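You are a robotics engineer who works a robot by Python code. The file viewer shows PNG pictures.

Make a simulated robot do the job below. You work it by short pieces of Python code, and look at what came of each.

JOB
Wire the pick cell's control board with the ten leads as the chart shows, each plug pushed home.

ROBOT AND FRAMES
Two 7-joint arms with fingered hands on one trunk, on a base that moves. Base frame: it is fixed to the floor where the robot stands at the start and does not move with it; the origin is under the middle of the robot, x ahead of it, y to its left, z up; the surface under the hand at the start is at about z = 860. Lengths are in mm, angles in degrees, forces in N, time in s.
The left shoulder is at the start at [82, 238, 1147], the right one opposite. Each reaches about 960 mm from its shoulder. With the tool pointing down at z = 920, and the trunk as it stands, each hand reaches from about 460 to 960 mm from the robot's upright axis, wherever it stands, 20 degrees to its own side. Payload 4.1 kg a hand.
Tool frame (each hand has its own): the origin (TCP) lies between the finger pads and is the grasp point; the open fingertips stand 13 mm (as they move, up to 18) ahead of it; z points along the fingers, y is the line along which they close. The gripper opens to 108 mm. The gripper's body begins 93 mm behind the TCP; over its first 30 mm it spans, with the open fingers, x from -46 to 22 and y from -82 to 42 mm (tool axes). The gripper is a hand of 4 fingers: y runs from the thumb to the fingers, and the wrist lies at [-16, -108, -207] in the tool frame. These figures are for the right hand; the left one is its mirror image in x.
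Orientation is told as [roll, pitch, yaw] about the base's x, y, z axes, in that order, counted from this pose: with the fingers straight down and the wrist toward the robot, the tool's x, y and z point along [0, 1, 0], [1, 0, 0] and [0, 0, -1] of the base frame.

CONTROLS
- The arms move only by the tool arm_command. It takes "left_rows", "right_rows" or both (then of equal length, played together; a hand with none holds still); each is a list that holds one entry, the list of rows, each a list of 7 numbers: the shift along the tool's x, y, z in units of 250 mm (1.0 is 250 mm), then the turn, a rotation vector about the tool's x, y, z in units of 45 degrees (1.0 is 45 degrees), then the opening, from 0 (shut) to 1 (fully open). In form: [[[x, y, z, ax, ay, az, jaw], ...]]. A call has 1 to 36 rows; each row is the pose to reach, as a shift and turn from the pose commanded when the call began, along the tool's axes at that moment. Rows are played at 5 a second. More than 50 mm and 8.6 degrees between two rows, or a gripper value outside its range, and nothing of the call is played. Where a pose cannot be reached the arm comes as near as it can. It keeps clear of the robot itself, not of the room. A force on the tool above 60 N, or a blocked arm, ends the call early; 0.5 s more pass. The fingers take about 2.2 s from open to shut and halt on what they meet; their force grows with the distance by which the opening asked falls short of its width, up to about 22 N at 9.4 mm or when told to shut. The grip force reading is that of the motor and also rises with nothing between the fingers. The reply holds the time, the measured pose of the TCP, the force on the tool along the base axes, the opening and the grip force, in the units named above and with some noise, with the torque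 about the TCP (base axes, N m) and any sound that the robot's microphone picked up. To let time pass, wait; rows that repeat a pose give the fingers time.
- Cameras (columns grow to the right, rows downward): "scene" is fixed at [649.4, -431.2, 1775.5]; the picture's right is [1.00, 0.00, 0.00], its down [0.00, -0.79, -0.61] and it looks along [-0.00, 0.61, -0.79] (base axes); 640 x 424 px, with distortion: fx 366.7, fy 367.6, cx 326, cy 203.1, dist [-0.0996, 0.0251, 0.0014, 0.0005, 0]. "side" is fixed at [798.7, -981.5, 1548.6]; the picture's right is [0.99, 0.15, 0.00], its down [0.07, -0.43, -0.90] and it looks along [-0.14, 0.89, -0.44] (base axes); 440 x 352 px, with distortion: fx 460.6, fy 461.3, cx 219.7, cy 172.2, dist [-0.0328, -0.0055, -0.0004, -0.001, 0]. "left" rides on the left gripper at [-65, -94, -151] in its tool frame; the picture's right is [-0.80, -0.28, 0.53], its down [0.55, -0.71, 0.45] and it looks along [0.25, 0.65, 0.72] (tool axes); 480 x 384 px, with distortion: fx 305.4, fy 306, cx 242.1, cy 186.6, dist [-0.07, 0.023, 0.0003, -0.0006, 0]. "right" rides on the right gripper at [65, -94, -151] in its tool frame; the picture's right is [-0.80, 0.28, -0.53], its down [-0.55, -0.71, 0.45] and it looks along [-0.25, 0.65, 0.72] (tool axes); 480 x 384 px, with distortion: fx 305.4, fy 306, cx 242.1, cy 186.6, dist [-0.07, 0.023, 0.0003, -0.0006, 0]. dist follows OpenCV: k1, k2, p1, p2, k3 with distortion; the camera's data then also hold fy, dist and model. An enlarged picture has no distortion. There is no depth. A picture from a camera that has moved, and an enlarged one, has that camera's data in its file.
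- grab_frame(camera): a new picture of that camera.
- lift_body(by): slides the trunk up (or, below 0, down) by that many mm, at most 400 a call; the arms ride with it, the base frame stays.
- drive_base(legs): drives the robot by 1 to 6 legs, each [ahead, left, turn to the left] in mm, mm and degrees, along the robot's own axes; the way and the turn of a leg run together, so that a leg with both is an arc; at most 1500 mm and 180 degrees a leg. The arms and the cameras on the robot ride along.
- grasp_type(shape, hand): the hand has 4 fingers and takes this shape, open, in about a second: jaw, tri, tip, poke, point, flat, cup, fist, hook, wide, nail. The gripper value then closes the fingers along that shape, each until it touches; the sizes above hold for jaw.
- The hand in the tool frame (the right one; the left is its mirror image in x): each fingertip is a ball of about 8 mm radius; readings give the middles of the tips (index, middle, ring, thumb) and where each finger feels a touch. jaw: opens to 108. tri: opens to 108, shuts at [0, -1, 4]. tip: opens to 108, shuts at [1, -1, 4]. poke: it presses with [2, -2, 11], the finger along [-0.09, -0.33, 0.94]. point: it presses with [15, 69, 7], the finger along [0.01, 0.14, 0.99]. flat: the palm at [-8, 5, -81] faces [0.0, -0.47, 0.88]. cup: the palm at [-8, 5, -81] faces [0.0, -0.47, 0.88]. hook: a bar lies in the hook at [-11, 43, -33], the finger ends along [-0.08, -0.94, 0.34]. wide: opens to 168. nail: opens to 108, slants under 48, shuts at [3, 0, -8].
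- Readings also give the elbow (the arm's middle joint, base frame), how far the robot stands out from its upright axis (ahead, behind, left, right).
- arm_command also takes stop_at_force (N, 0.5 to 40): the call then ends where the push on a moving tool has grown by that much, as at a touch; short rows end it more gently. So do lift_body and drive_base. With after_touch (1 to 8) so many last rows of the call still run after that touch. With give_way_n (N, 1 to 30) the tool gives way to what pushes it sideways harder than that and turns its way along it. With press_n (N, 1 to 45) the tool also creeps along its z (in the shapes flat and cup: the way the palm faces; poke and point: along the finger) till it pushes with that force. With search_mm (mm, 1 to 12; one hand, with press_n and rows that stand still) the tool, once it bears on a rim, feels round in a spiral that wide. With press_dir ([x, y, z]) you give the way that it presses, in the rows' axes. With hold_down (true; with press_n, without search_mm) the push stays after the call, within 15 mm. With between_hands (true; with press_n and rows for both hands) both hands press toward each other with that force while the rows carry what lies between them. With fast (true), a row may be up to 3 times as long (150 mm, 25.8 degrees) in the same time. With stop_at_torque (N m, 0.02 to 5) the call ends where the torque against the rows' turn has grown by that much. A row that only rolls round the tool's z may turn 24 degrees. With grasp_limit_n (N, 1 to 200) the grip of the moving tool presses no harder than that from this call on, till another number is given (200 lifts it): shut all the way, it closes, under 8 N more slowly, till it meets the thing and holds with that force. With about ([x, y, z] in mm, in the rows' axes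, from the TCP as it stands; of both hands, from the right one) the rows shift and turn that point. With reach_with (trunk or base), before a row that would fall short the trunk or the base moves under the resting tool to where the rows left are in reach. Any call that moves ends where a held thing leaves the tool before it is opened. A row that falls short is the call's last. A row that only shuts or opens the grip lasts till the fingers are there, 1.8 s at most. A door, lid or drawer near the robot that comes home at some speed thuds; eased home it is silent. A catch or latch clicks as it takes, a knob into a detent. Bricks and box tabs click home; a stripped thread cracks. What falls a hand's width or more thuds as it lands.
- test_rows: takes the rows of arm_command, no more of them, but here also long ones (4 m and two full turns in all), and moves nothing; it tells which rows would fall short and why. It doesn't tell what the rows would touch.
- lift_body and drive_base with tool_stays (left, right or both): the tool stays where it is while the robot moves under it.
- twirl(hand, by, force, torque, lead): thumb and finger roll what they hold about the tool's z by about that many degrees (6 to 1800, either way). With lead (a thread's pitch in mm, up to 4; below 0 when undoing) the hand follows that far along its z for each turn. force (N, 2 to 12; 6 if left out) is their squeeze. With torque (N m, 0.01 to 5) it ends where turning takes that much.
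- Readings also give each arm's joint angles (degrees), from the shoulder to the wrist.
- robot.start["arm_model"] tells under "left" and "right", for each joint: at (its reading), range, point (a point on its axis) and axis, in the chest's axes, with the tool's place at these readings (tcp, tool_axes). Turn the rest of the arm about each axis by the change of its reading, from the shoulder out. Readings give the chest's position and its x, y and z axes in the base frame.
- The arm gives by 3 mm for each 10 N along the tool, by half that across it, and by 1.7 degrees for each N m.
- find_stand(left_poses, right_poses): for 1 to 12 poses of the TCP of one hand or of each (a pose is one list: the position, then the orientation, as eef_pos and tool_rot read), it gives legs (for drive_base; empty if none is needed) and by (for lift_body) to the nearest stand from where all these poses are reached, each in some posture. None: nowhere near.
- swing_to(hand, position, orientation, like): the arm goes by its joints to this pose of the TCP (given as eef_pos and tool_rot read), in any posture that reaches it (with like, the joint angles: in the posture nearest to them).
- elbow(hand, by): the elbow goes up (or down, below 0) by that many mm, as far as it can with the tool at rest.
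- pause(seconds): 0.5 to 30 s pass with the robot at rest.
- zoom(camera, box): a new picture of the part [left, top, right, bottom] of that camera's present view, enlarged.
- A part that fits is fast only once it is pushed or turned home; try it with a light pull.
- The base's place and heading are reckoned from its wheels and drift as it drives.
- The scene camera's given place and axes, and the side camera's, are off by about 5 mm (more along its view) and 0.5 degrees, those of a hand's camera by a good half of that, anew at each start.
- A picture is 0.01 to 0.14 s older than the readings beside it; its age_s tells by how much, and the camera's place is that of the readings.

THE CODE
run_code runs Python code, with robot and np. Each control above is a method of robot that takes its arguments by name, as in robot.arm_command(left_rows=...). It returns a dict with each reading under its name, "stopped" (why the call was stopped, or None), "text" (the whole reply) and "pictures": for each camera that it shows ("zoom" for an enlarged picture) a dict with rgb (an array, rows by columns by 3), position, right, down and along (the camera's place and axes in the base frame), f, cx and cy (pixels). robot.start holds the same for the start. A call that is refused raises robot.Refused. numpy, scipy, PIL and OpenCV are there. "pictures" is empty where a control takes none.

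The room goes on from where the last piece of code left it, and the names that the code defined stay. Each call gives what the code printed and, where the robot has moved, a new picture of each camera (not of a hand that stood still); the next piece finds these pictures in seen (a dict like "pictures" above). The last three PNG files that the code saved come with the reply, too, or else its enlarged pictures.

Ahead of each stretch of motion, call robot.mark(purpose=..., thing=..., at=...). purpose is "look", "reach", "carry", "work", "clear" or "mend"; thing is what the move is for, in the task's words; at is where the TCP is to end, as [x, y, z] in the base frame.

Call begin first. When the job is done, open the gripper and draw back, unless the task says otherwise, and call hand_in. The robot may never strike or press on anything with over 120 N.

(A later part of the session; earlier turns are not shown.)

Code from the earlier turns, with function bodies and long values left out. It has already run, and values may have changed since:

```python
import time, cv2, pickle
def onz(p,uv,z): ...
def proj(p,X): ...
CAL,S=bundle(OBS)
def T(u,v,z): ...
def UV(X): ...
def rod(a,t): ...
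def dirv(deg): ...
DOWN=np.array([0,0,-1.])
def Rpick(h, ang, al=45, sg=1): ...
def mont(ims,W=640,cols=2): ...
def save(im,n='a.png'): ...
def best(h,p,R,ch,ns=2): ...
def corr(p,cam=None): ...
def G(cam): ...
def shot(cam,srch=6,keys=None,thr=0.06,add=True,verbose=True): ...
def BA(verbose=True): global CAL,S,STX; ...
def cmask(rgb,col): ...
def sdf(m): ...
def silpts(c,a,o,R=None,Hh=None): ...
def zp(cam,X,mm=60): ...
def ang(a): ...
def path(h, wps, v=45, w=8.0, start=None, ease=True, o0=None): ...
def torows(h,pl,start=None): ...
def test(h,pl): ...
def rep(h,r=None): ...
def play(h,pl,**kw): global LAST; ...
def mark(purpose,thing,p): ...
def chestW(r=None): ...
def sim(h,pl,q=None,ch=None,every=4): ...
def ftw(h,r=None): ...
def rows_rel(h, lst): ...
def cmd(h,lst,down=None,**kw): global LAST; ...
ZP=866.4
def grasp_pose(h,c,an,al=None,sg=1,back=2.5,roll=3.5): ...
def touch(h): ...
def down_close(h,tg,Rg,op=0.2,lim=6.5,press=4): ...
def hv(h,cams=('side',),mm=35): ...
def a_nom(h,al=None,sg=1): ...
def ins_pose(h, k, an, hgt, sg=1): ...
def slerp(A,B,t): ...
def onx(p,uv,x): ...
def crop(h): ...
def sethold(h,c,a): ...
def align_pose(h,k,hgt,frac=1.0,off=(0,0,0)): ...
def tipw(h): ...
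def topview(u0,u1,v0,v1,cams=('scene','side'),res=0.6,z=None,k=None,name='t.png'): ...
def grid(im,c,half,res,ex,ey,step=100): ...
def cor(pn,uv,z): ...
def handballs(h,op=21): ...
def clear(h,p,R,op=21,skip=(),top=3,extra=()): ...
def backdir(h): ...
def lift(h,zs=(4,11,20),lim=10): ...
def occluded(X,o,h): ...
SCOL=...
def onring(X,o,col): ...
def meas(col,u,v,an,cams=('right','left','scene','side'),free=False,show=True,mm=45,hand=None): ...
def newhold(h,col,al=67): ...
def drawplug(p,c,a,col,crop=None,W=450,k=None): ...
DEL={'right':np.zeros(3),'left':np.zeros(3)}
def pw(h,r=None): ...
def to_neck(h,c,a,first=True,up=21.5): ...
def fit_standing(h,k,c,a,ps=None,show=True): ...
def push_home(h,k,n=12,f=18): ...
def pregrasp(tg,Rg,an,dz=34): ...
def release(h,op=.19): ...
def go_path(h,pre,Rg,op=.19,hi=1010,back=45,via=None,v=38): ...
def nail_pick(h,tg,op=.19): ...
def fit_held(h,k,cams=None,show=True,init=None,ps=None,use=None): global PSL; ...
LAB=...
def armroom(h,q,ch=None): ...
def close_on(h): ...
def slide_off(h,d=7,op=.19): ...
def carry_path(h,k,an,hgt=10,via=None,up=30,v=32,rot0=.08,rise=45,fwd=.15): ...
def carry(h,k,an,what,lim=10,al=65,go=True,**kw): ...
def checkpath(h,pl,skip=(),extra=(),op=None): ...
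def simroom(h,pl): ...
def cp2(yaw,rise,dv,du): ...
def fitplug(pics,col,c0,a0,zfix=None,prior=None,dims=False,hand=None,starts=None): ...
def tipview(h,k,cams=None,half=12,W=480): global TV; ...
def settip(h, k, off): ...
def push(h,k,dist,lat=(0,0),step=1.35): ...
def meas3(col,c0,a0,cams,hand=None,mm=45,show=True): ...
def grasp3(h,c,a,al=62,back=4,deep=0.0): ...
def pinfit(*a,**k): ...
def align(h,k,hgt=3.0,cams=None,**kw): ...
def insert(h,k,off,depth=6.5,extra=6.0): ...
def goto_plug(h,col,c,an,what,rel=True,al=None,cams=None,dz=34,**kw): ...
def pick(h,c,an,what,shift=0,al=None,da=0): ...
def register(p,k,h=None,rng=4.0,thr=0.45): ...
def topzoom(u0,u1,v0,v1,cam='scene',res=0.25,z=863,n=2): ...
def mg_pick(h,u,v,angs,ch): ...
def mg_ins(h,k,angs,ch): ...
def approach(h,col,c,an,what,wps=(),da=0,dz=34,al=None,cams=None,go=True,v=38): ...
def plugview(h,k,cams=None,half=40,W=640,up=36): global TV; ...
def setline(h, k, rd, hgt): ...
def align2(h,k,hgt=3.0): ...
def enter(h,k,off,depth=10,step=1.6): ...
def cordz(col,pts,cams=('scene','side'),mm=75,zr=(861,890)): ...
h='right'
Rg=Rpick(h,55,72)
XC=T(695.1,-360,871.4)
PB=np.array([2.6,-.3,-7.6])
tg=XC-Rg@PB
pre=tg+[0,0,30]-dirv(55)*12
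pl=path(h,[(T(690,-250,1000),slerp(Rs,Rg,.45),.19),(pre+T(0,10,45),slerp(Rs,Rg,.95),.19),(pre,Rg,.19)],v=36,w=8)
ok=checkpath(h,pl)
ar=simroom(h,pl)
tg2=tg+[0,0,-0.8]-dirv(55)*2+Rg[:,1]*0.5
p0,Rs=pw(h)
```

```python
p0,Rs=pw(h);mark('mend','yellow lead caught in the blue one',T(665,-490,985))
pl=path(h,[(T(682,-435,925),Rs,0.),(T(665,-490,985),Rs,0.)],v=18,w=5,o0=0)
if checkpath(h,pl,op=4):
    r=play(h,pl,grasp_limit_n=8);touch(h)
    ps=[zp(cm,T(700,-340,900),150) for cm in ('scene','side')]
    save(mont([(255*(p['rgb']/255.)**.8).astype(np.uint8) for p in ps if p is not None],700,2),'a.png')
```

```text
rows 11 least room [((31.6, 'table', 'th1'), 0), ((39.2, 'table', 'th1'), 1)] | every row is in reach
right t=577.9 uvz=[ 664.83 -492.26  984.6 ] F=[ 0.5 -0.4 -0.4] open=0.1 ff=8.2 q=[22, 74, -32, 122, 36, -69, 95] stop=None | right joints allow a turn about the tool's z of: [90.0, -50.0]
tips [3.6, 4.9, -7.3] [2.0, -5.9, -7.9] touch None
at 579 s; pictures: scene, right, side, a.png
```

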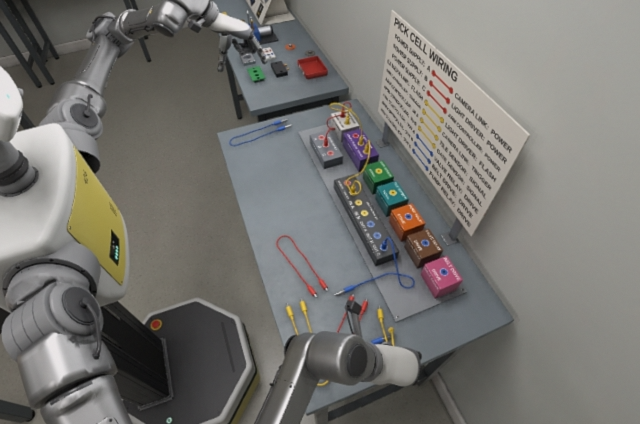

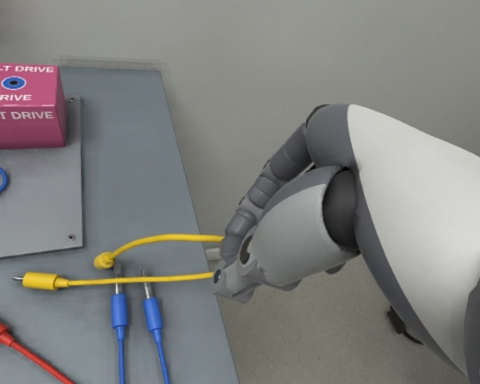

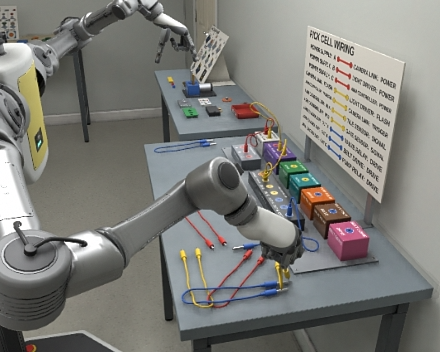

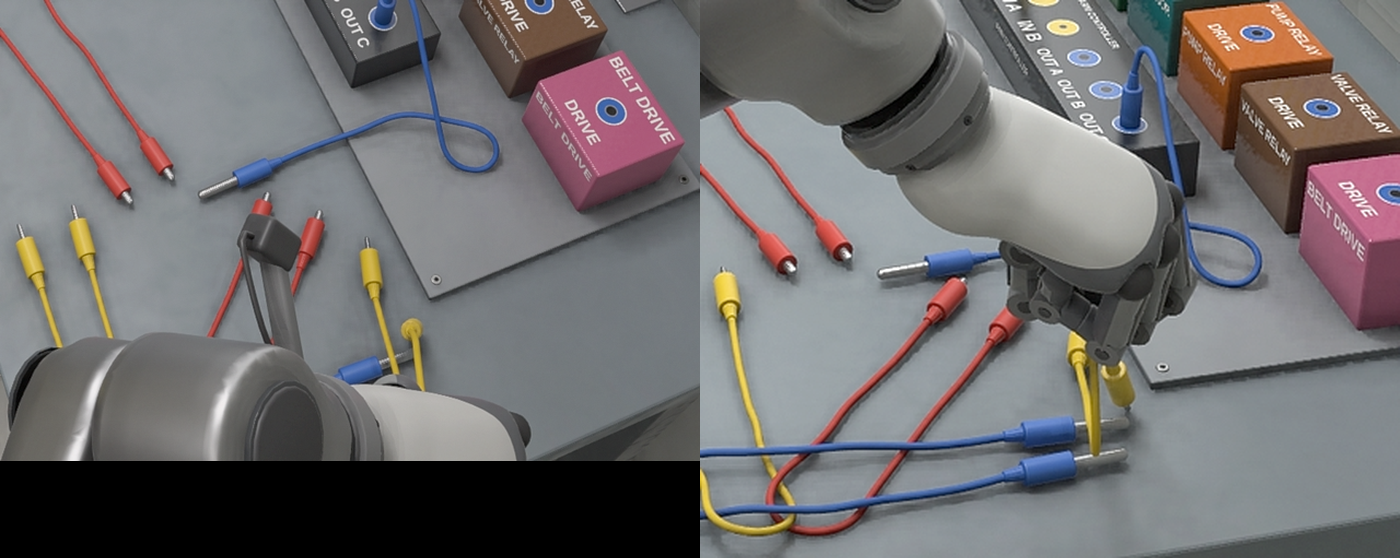

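```python
p0,Rs=pw(h);R1=rod(np.array([0,0,1.]),np.radians(8))@Rs
pl=path(h,[(T(668,-470,1075),Rs,0.),(T(672,-370,1115),Rs,0.),(T(675,-100,1115),slerp(Rs,R1,.7),0.),(T(675,20,1105),R1,0.)],v=30,w=5,o0=0)
ok=checkpath(h,pl,op=4);ar=simroom(h,pl)
if ok and ar>15:
    mark('mend','yellow lead to a free place',T(675,20,1105))
    r=play(h,pl,grasp_limit_n=8);touch(h)
    ps=[zp(cm,T(675,50,980),190) for cm in ('scene','side','left')]
    save(mont([(255*(p['rgb']/255.)**.8).astype(np.uint8) for p in ps if p is not None],600,3),'a.png')
```

```text
rows 22 least room [((99.0, 'table', 'idx0'), 0), ((99.0, 'table', 'idx0'), 1)] | every row is in reach
arm room ((239, 'table'), 13, 5, 0) least margin 3 end q [  76   19  -62  108   38 -110  120]
right t=587.0 uvz=[ 677.07   23.84 1103.4 ] F=[ 0.4  0.3 -0.7] open=0.1 ff=8.1 q=[84, 24, -72, 110, 47, -102, 130] stop=None | right joints allow a turn about the tool's z of: [50.0, -100.0]
tips [3.2, 5.8, -6.7] [2.0, -5.9, -7.9] touch None
at 588 s; pictures: scene, right, side, a.png
```

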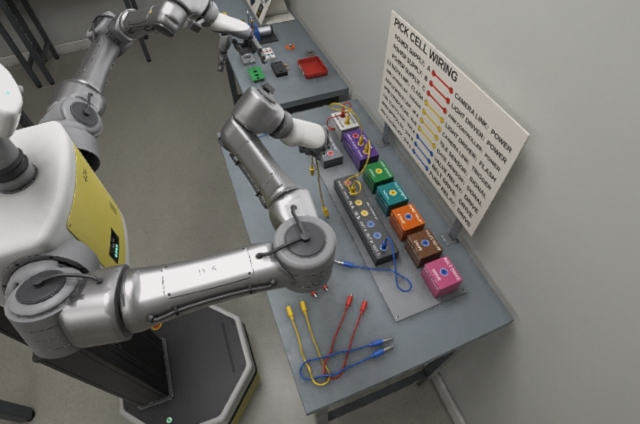

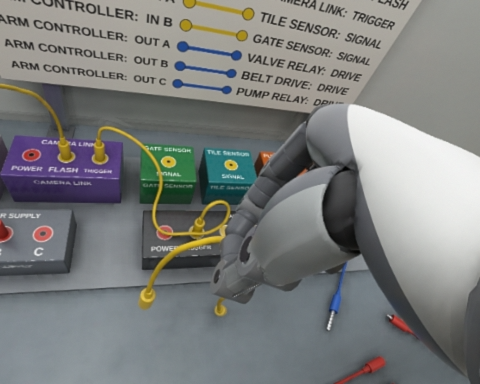

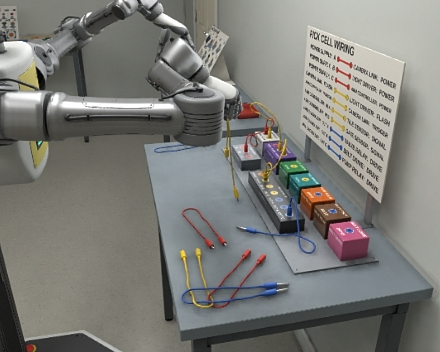

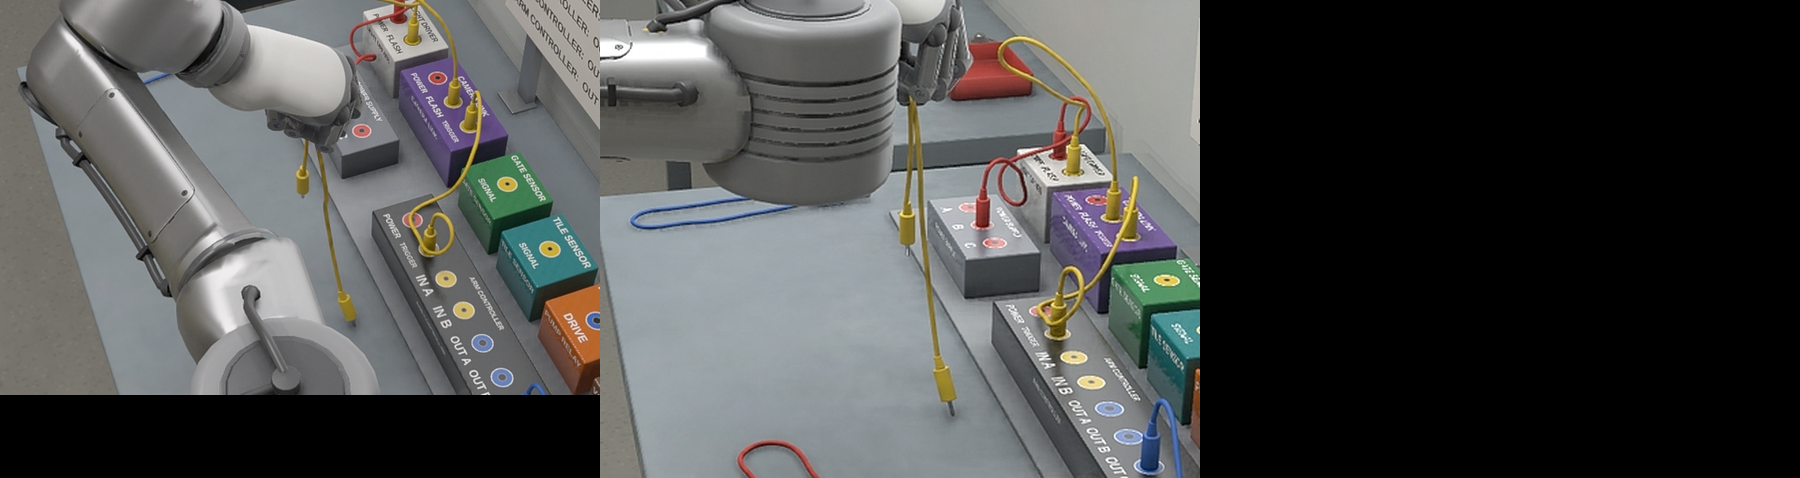

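```python
c1,a1=meas3('Y',T(683,-22,890),np.array([0,0,-1.]),('scene','side','right'),mm=50,show=True)
ch=chestW()
for u,v in[(680,-15),(660,95),(680,30),(640,140)]: print('L',u,v,[(a,mg_pick('left',u,v,(a,),ch)[0]) for a in(-10,-25,-40,-55,-70)])
for u,v in[(530,130),(560,170),(520,90)]: print('R',u,v,[(a,round(best('right',T(u,v,868),Rpick('right',a,72),ch)[0])) for a in(55,65,75,85)])
print('b1 R',[(a,mg_pick('right',660,-260,(a,),ch)[0]) for a in(120,135,150,165,180)])
print('b1 L',[(a,mg_pick('left',660,-260,(a,),ch)[0]) for a in(-120,-135,-150,-165,-180)])
```

```text
plug [695.19 -20.95 884.37] ang -29.0 az -0.96 {'scene': '35/52', 'side': '48/52', 'right': '26/52'}
L 680 -15 [(-10, -1), (-25, 17), (-40, 22), (-55, 31), (-70, 34)]
L 660 95 [(-10, 3), (-25, 20), (-40, 25), (-55, 27), (-70, 27)]
L 680 30 [(-10, -1), (-25, 19), (-40, 23), (-55, 33), (-70, 32)]
L 640 140 [(-10, 3), (-25, 21), (-40, 26), (-55, 23), (-70, 24)]
R 530 130 [(55, 4), (65, 9), (75, 16), (85, 23)]
R 560 170 [(55, 10), (65, 15), (75, 20), (85, 24)]
R 520 90 [(55, 3), (65, 12), (75, 15), (85, 21)]
b1 R [(120, 40), (135, 48), (150, 52), (165, 40), (180, 29)]
b1 L [(-120, 43), (-135, 42), (-150, 37), (-165, 29), (-180, -1)]
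at 592 s; pictures: m.png
```

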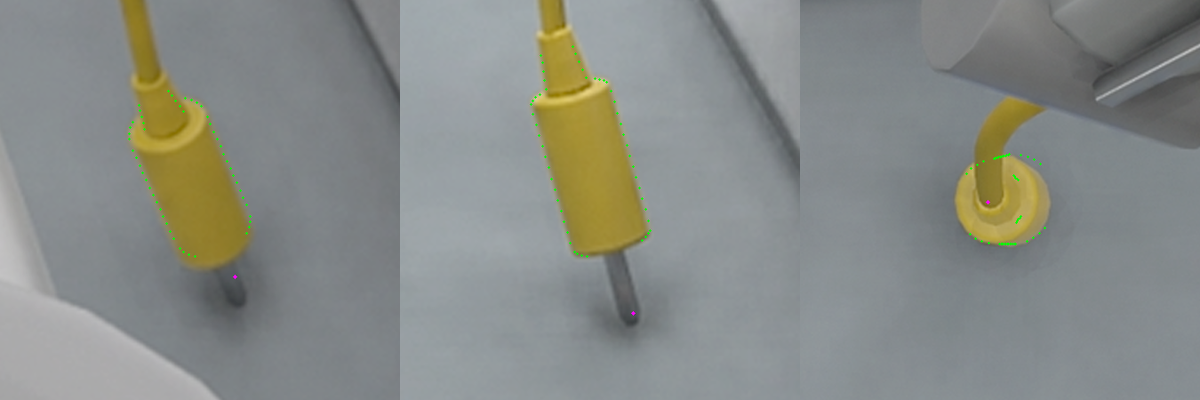

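```python
p0,Rs=pw(h);R2_=Rpick(h,78,72)
pl=path(h,[(T(610,92,1068),slerp(Rs,R2_,.5),0.),(T(560,155,980),slerp(Rs,R2_,.9),0.),(T(543,178,895),R2_,0.),(T(540,182,868),R2_,0.)],v=26,w=5,o0=0)
ok=checkpath(h,pl,op=4);ar=simroom(h,pl)
if ok and ar>15:
    mark('mend','yellow lead to a free place',T(540,182,868))
    r=play(h,pl,grasp_limit_n=8);touch(h)
    topview(460,780,-120,280,cams=('scene',),res=0.5);ps=[zp(cm,T(620,80,870),150) for cm in ('side','left','right')]
    save(mont([(255*(p['rgb']/255.)**.8).astype(np.uint8) for p in ps if p is not None],600,3),'a.png')
```

```text
rows 15 least room [((10.5, 'table', 'th1'), 14), ((18.0, 'table', 'th1'), 13)] | every row is in reach
arm room ((135, 'table'), 14, 22, 0) least margin 12 end q [ 73  -1 -96  95  27 -88 139]
right t=598.1 uvz=[538.54 179.74 869.9 ] F=[0.3 0.2 0.3] open=0.1 ff=8.2 q=[74, 0, -97, 96, 28, -88, 141] stop=None | right joints allow a turn about the tool's z of: [60.0, -260.0]
tips [3.2, 5.8, -6.7] [2.0, -5.9, -7.9] touch None
at 600 s; pictures: scene, right, side, t.png, a.png
```

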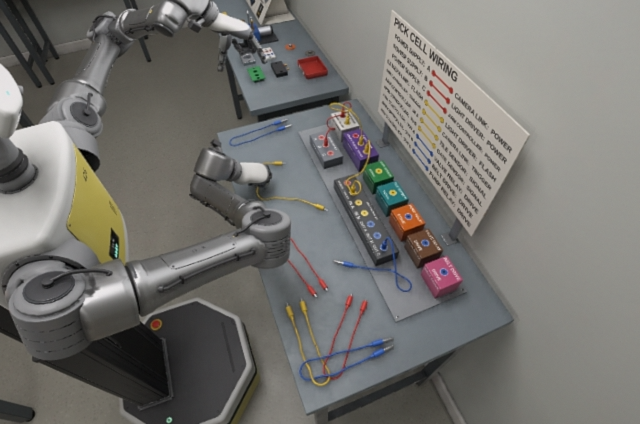

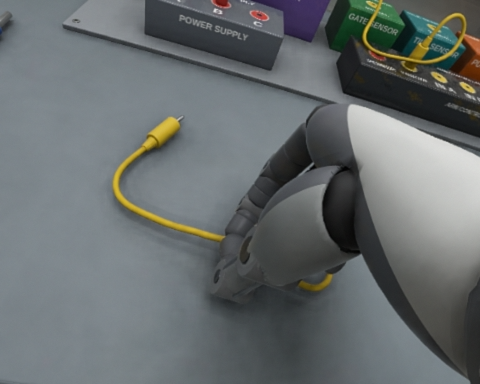

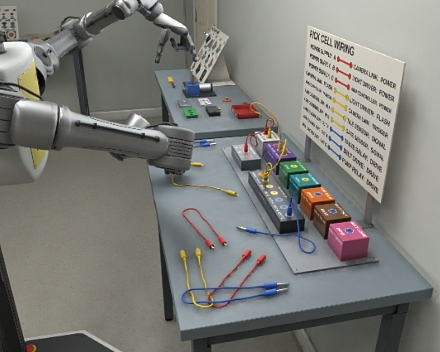

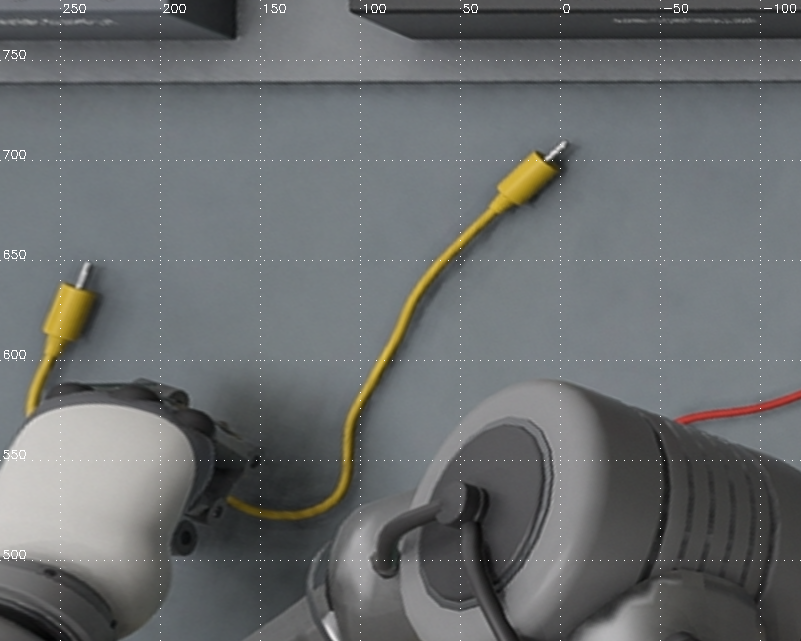

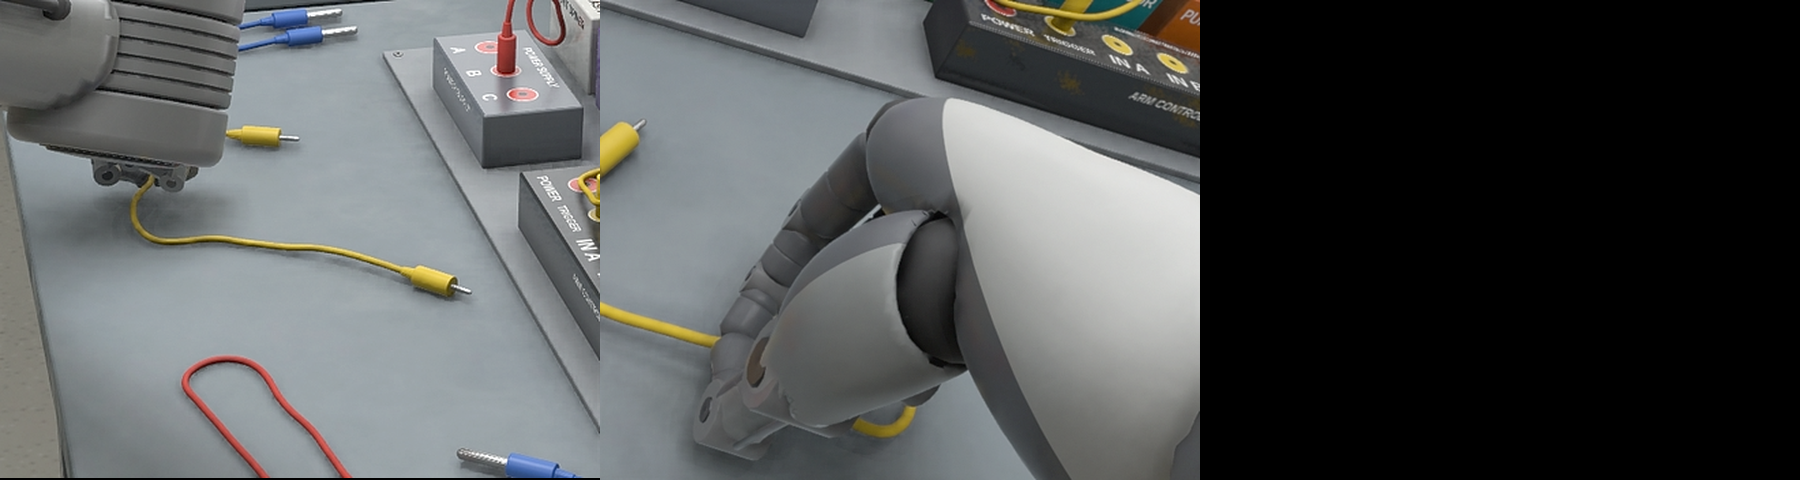

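```python
cb,anb=meas('B',660,-262,170,cams=('scene','side'))
cr1,anr1=meas('R',655,-302,45,cams=('scene','side'),show=False)
cr2,anr2=meas('R',683,-327,45,cams=('scene','side'),show=False)
save(topzoom(560,900,-480,-150,res=0.36,n=2),'t.png')
```

```text
Traceback (most recent call last):
  File "code132", line 2, in <module>
    cb,anb=meas('B',660,-262,170,cams=('scene','side'))
           ~~~~^^^^^^^^^^^^^^^^^^^^^^^^^^^^^^^^^^^^^^^^
  File "code56", line 44, in meas
    c,a,q,d=fitplug(pics,col,c0,dirv(an),zfix=None if free else ZP,hand=hand)
            ~~~~~~~^^^^^^^^^^^^^^^^^^^^^^^^^^^^^^^^^^^^^^^^^^^^^^^^^^^^^^^^^^
  File "code82", line 4, in fitplug
    if zfix is not None or starts==(): return _fit1(pics,col,c0,a0,zfix,prior,dims,hand)
                                              ~~~~~^^^^^^^^^^^^^^^^^^^^^^^^^^^^^^^^^^^^^
  File "code56", line 38, in fitplug
    c,a=un(x);r=res(x)[:n].reshape(len(pics),-1)
                ~~~~~~~~~~~~~~~~~~^^^^^^^^^^^^^^
ValueError: cannot reshape array of size 0 into shape (0,newaxis)
at 603 s; pictures: 1003_zoom.png, 1005_zoom.png
```

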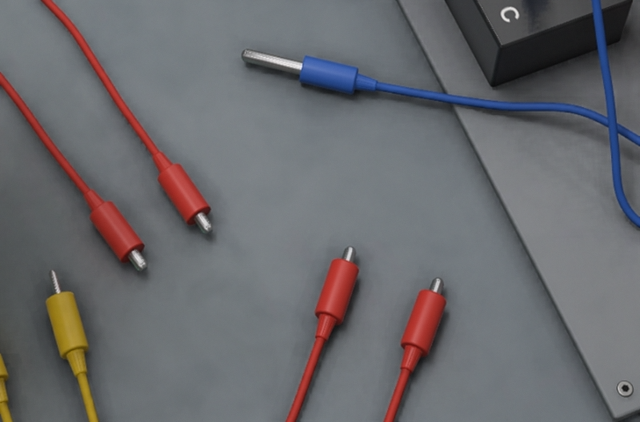

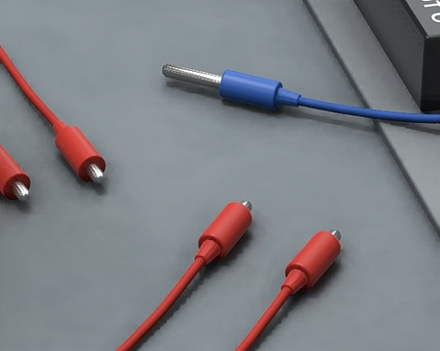

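```python
def findplug(col,u,v,an,cams=('scene','side'),**k):
    return meas(col,u,v,an,cams=cams,**k)
X=onz(corr(zp('scene',T(660,-262,ZP),45)) if False else zp('scene',T(660,-262,ZP),45),[330,77],ZP) if False else None
save(topzoom(600,900,-400,-120,res=0.36,n=2),'t.png')
cb,anb=meas('B',690,-200,145,cams=('scene','side'),free=True)
```

```text
plug [ 691.15 -201.02  866.73] ang 143.1 az -0.02 {'scene': '50/52', 'side': '51/52'}
at 608 s; pictures: t.png, m.png
```

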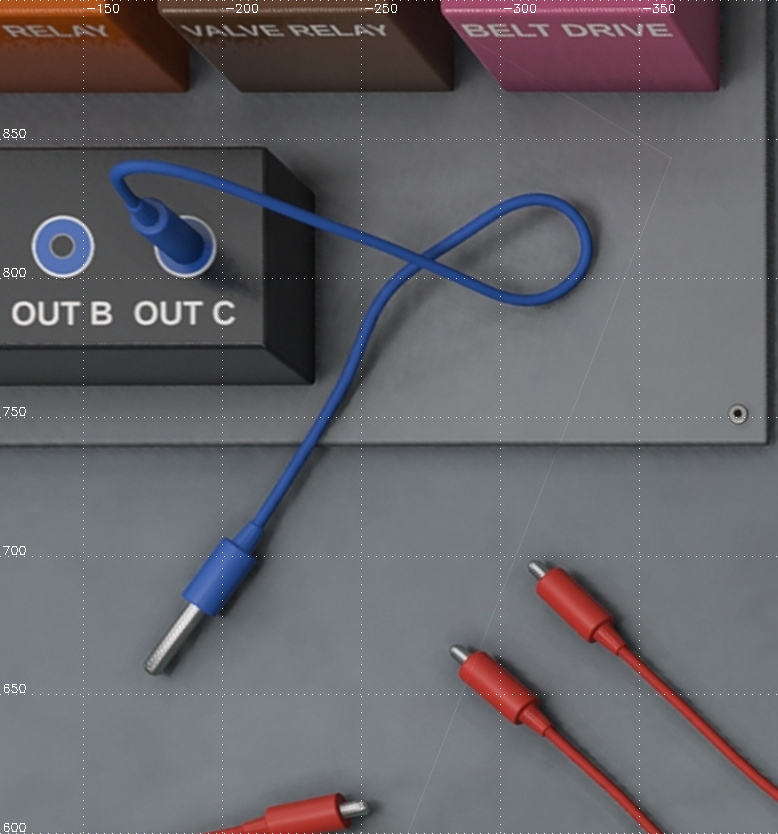

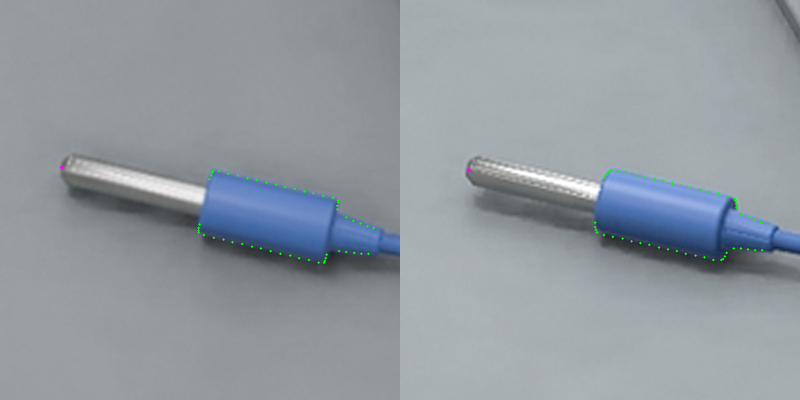

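```python
h='right'
for da in (0,-10,-20): print(da,clear(h,*grasp_pose(h,cb,anb+da,roll=1,back=4)))
p0,Rs=pw(h);da=-14
tg,Rg=grasp_pose(h,cb,anb+da,roll=1.0,back=4);pre=pregrasp(tg,Rg,anb+da,34)+T(-8,0,0)
def mk(): return path(h,[(p0+[0,0,45],Rs,.19),(T(610,0,985),slerp(Rs,Rg,.5),.19),(pre+T(-12,15,35),slerp(Rs,Rg,.96),.19),(pre,Rg,.19)],v=38,w=8,o0=.19)
pl=mk();ok=checkpath(h,pl);ar=simroom(h,pl)
if ok and ar>15:
    mark('clear','yellow lead',p0+[0,0,45]);cmd(h,[((0,0,0),.19)],grasp_limit_n=200)
    mark('reach','blue lead, second plug',pre);r=play(h,pl)
    cb,anb=meas('B',*UV(cb)[:2],anb,cams=(h,'scene','side'),hand=h)
```

```text
0 [(-10.1, 'AC', 'ring0'), (4.7, 'table', 'th1'), (5.4, 'plate', 'ring1')]
-10 [(-7.2, 'AC', 'ring0'), (4.7, 'table', 'th1'), (5.4, 'plate', 'ring1')]
-20 [(-1.2, 'AC', 'ring0'), (4.7, 'table', 'th1'), (5.4, 'plate', 'ring1')]
rows 16 least room [((3.6, 'AC', 'ring1'), 15), ((11.9, 'AC', 'ring1'), 14)] | every row is in reach
arm room ((146, 'table'), 15, 3, 0) least margin 3 end q [  97   46 -144   93   59   25   75]
right t=611.4 uvz=[538.54 179.74 869.9 ] F=[ 0.3  0.5 -1.4] open=22.5 ff=0.1 q=[74, 0, -97, 96, 28, -88, 141] stop=None | left_mean force: [-0.21, 0.13, 0.16] ; right_mean force: [-0.11, -0.15, -0.17] ; right joints allow a turn about the tool's z of: [60.0, -260.0]
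right t=615.6 uvz=[ 701.61 -222.92  897.7 ] F=[ 0.3 -0.6 -0.3] open=22.5 ff=0.0 q=[96, 48, -141, 93, 53, 23, 78] stop=None | right joints allow a turn about the tool's z of: [180.0, -80.0]
plug [ 691.89 -199.42  866.33] ang 143.2 az 0.00 {'right': '41/41', 'side': '26/36'}
at 617 s; pictures: scene, right, side, m.png
```

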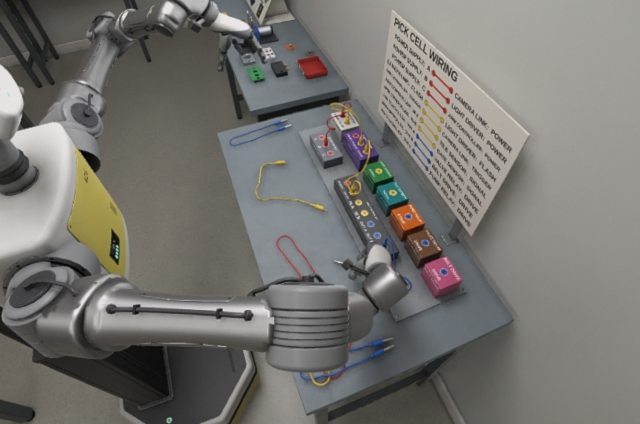

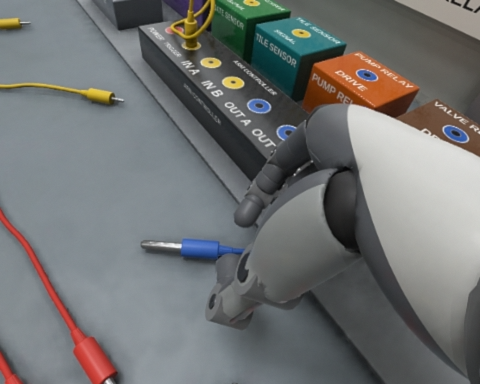

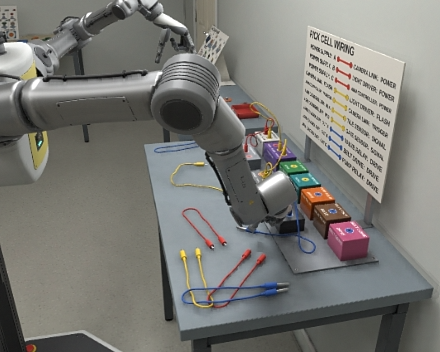

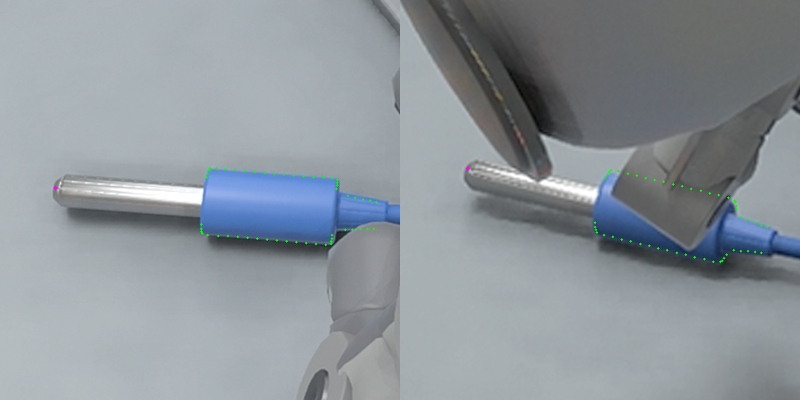

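```python
for al in (62,66):
  for da in (-20,-25,-30):
    for sh in (0,4):
        tg,Rg=grasp_pose(h,cb,anb+da,al=al,roll=1.0,back=0);tg=tg-dirv(anb)*4-Rg[:,1]*sh
        print(al,da,sh,clear(h,tg,Rg,top=2))
```

```text
62 -20 0 [(-3.6, 'AC', 'ring0'), (4.7, 'table', 'th1')]
62 -20 4 [(-0.4, 'AC', 'ring0'), (4.8, 'table', 'th1')]
62 -25 0 [(0.8, 'AC', 'ring0'), (4.7, 'table', 'th1')]
62 -25 4 [(4.8, 'AC', 'ring0'), (4.8, 'table', 'th1')]
62 -30 0 [(4.7, 'table', 'th1'), (5.4, 'plate', 'ring1')]
62 -30 4 [(4.8, 'table', 'th1'), (5.9, 'plate', 'ring1')]
66 -20 0 [(-1.7, 'AC', 'ring0'), (5.2, 'table', 'th1')]
66 -20 4 [(1.5, 'AC', 'ring0'), (5.3, 'table', 'th1')]
66 -25 0 [(1.5, 'AC', 'ring0'), (5.2, 'table', 'th1')]
66 -25 4 [(5.3, 'AC', 'ring0'), (5.3, 'table', 'th1')]
66 -30 0 [(5.2, 'table', 'th1'), (6.1, 'AC', 'ring0')]
66 -30 4 [(5.3, 'table', 'th1'), (9.0, 'plate', 'ring1')]
at 617 s; pictures: none, as the robot has not moved
```

```python
def pick(h,c,an,what,shift=0,al=None,da=0,bk=4):
    tg,Rg=grasp_pose(h,c,an+da,al=al,roll=1.0,back=0);tg=tg-dirv(an)*bk-Rg[:,1]*shift
    print('room',clear(h,tg,Rg));mark('reach',what,tg)
    p0,Rs=pw(h);op=.19
    pl=path(h,[(tg+[0,0,15]+(p0-tg)*[.1,.1,0],Rg,op),(tg+[0,0,3],Rg,op)],v=12,w=5,ease=False)
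    rm=min(clear(h,p,R,top=1)[0] for p,R,o in pl);print('path room',rm)
    if rm[0]<0.5: print('NOT MOVED');return False
    r=play(h,pl);e=tg-pw(h)[0];print('err',UV(e));f=0.5 if np.hypot(e[0],e[1])>1.5 else 0
    r=cmd(h,[((e[0]*f,e[1]*f,min(e[2],0)*.5),op)]+[((e[0]*f,e[1]*f,min(e[2],0)*.8-.5),op)]*3,down=DOWN,press_n=3.5);touch(h);e=tg-pw(h)[0];print('err',UV(e))
    t=r.get(h+'_touch') or []
    if e[2]<-1.6 or (e[2]<-.8 and any(x is not None and (abs(x[1])>25 or x[2]<-9) for x in t)): print('NOT DOWN');return False
    return close_on(h)
ok=pick('right',cb,anb,'blue lead, second plug',shift=4,al=63,da=-25);print(ok);hv('right')
```

```text
room [(4.8, 'AC', 'ring0'), (4.9, 'table', 'th1'), (6.3, 'plate', 'ring1')]
path room (3.7, 'AC', 'ring1')
right t=619.6 uvz=[ 690.57 -200.28  864.6 ] F=[-0.4  0.2  0.4] open=22.5 ff=0.1 q=[75, 56, -108, 101, 53, -7, 70] stop=None | right joints allow a turn about the tool's z of: [180.0, -100.0]
err [ 0.18 -1.48 -1.52]
right t=621.1 uvz=[ 690.57 -200.28  859.4 ] F=[0.4 0.9 2.7] open=20.2 ff=4.5 q=[74, 55, -108, 100, 53, -7, 70] stop=None | left_mean force: [-0.3, -0.04, -0.06] ; right_mean force: [0.38, 0.22, 2.74] ; right_touch: [[-3.1, 11.5, -2.4], -, -, [-4.5, -10.1, -2.6]] ; right joints allow a turn about the tool's z of: [180.0, -100.0]
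tips [2.6, 15.2, -8.3] [0.9, -16.6, -10.1] touch [[-3.1, 11.5, -2.4], None, None, [-4.5, -10.1, -2.6]]
err [ 0.18 -1.48  3.68]
right t=622.0 uvz=[ 690.59 -200.51  859.5 ] F=[0.1 0.4 4.2] open=13.8 ff=4.8 q=[74, 55, -108, 100, 53, -7, 70] stop=None | right_touch: [[-1.3, 8.1, -4.3], -, -, [-1.0, -6.5, -3.9]] ; right joints allow a turn about the tool's z of: [180.0, -100.0]
tips [3.0, 13.4, -8.5] [1.6, -14.1, -9.9] touch [[-1.3, 8.1, -4.3], None, None, [-1.0, -6.5, -3.9]]
True
at 623 s; pictures: scene, right, side, h.png
```

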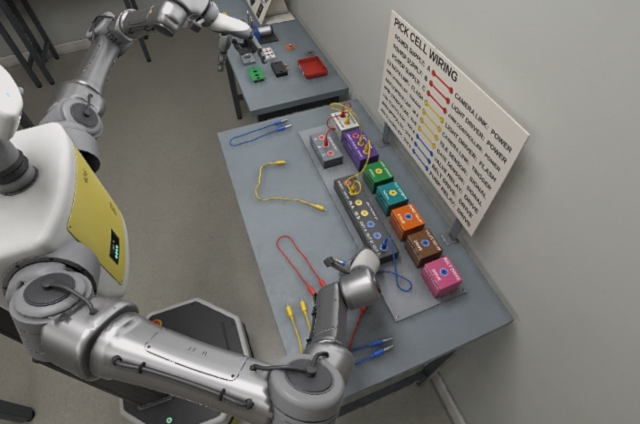

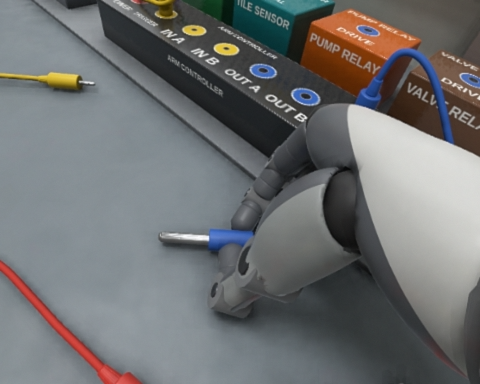

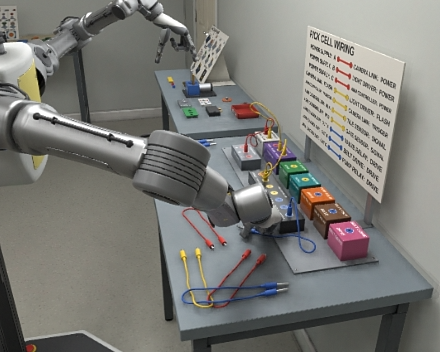

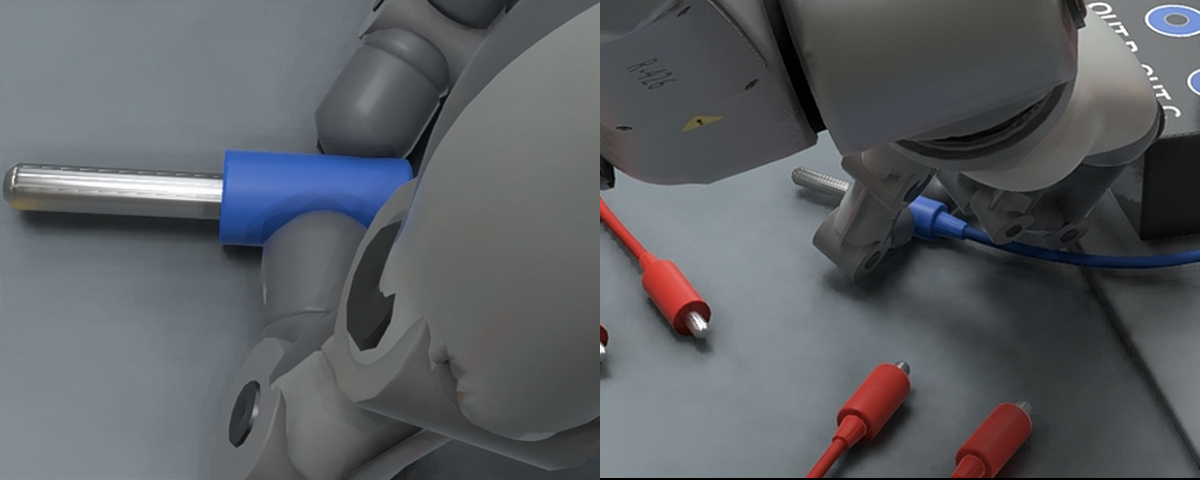

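```python
r=cmd(h,[((0,0,0),0.0)]*3,down=DOWN,press_n=2,grasp_limit_n=9);touch(h);hv(h)
```

```text
right t=625.9 uvz=[ 690.56 -200.6   859.4 ] F=[-0.1 -0.9  2.5] open=10.6 ff=9.5 q=[74, 55, -108, 100, 53, -7, 70] stop=None | left_mean force: [-0.04, 0.01, 0.22] ; right_mean force: [0.2, 0.06, 2.81] ; right_touch: [[0.6, 6.1, -7.7], -, -, [1.9, -6.1, -5.2]] ; right joints allow a turn about the tool's z of: [180.0, -100.0]
tips [4.0, 10.6, -9.5] [1.5, -12.2, -9.6] touch [[0.6, 6.1, -7.7], None, None, [1.9, -6.1, -5.2]]
at 627 s; pictures: scene, side, h.png
```

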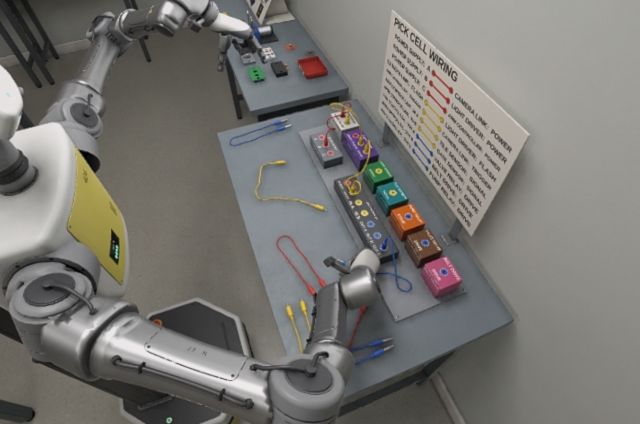

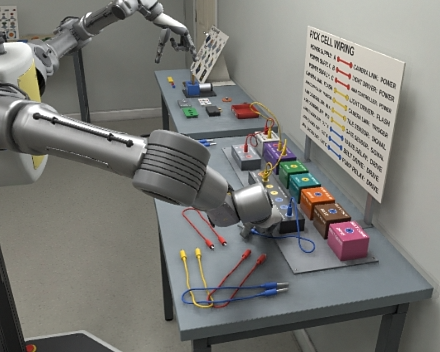

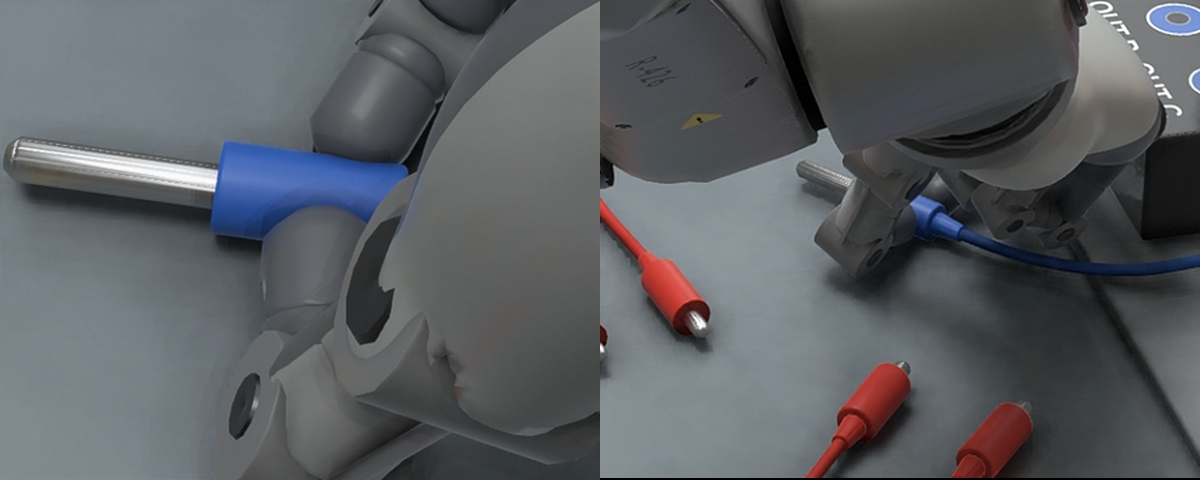

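```python
def carry2(h,k,an,what,lim=10,al=63,go=True,**kw):
    newhold(h,SCOL[k],al);pl,ph=carry_path(h,k,an,**kw);ok=checkpath(h,pl[2:],op=11);ar=simroom(h,pl)
    if not go or not ok or ar<15: print('NOT MOVED');return False
    mark('carry',what+' to '+LAB[k],ph);r=play(h,pl,grasp_limit_n=lim);touch(h)
    p=zp(h,S[k]+[0,0,15],40)
    if p is not None:
        q,d,f=register(p,k,None);print('reg',None if d is None else UV(d),f)
        if d is not None: DEL[h]=d
    print('tip expected',UV(tipw(h)-S[k]));plugview(h,k,up=34 if SCOL[k]=='B' else 26,half=40 if SCOL[k]=='B' else 32);return True
carry2('right','PUMP',-12,'blue lead',via=(740,-125),up=40,rise=60,fwd=0.0,rot0=.04)
```

```text
rows 17 least room [((12.4, 'AC', 'ring0'), 0), ((28.2, 'AC', 'ring1'), 1)] | every row is in reach
arm room ((114, 'AC'), 18, 56, 0) least margin 31 end q [ 70  39 -91  73 -26 -19  50]
right t=631.6 uvz=[ 710.92 -165.56  994.7 ] F=[-0.1 -0.2 -1. ] open=0.3 ff=4.5 q=[83, 59, -101, 114, 33, -28, 69] stop=stopped in row 10 (right hand): the held thing left the tool; the commanded pose is now the measured one | right joints allow a turn about the tool's z of: [130.0, -360.0] ; heard: thud ; stopped in row 10 (right hand): the held thing left the tool; the commanded pose is now the measured one
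tips [3.3, 6.9, -7.2] [2.2, -6.9, -8.2] touch None
reg None 2.361602291227876
tip expected [-217.14   15.58   51.57]
right right= [ 0.15 -0.99  0.  ] px/mm 8.0
side right= [ 0.9  -0.44  0.  ] px/mm 8.0
at 634 s; pictures: scene, right, side, m.png
```

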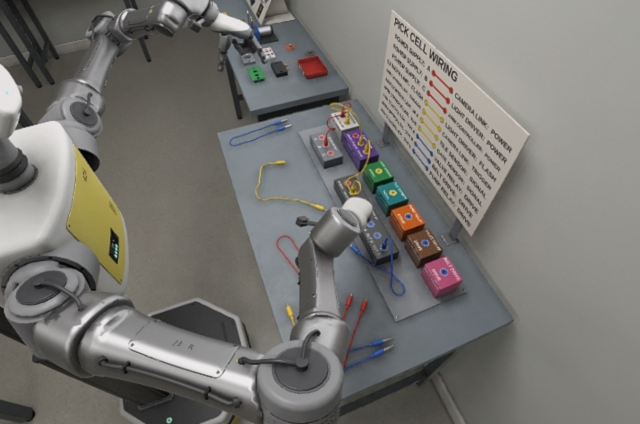

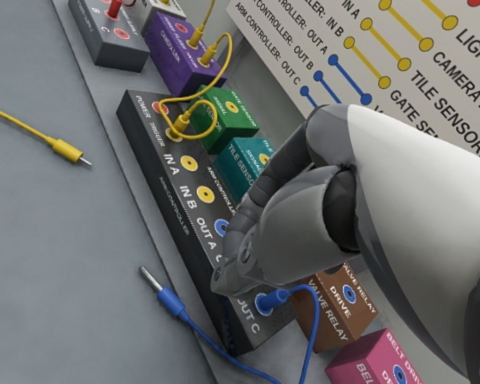

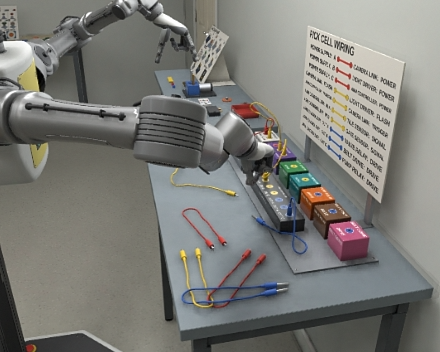

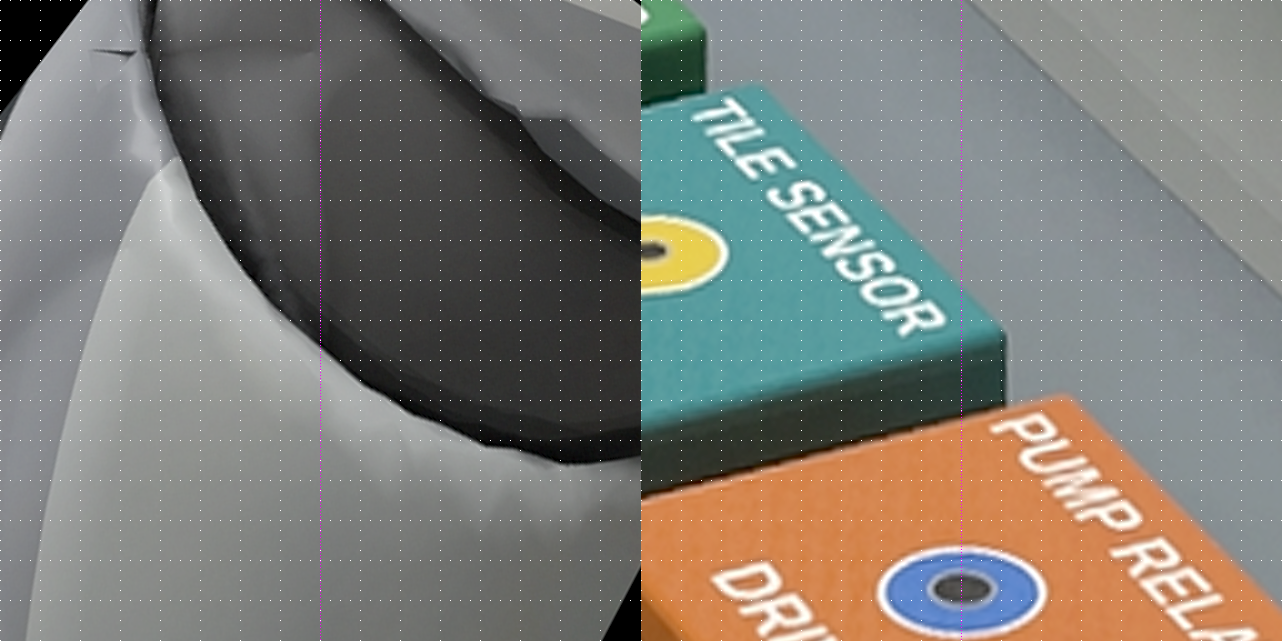

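```python
g=G('right');X=onz(g,[170,303],ZP);print(UV(X))
cb,anb=meas('B',*UV(X)[:2],100,cams=('right','scene','side'),free=True,hand='right')
save(topzoom(620,900,-400,-80,res=0.36,n=2),'t.png')
for da in (0,-15,-25,15):
    tg,Rg=grasp_pose(h,cb,anb+da,al=63,roll=1.0,back=0);tg=tg-dirv(anb)*4-Rg[:,1]*4;print(da,clear(h,tg,Rg,top=3))
```

```text
[ 728.45 -166.7   866.4 ]
plug [ 729.18 -165.58  867.98] ang 107.4 az -0.09 {'right': '50/52', 'scene': '4/8', 'side': '40/52'}
0 [(-11.0, 'AC', 'ring1'), (-2.9, 'plate', 'idx0'), (2.2, 'OUT_C', 'mid0')]
-15 [(-10.5, 'AC', 'mid1'), (-2.9, 'plate', 'idx0'), (4.9, 'table', 'th1')]
-25 [(-10.0, 'AC', 'idx2'), (-2.9, 'plate', 'idx0'), (4.9, 'table', 'th1')]
15 [(-13.1, 'OUT_C', 'ring0'), (-11.0, 'AC', 'ring1'), (-6.4, 'OUT_Cn', 'ring0')]
at 641 s; pictures: m.png, t.png
```

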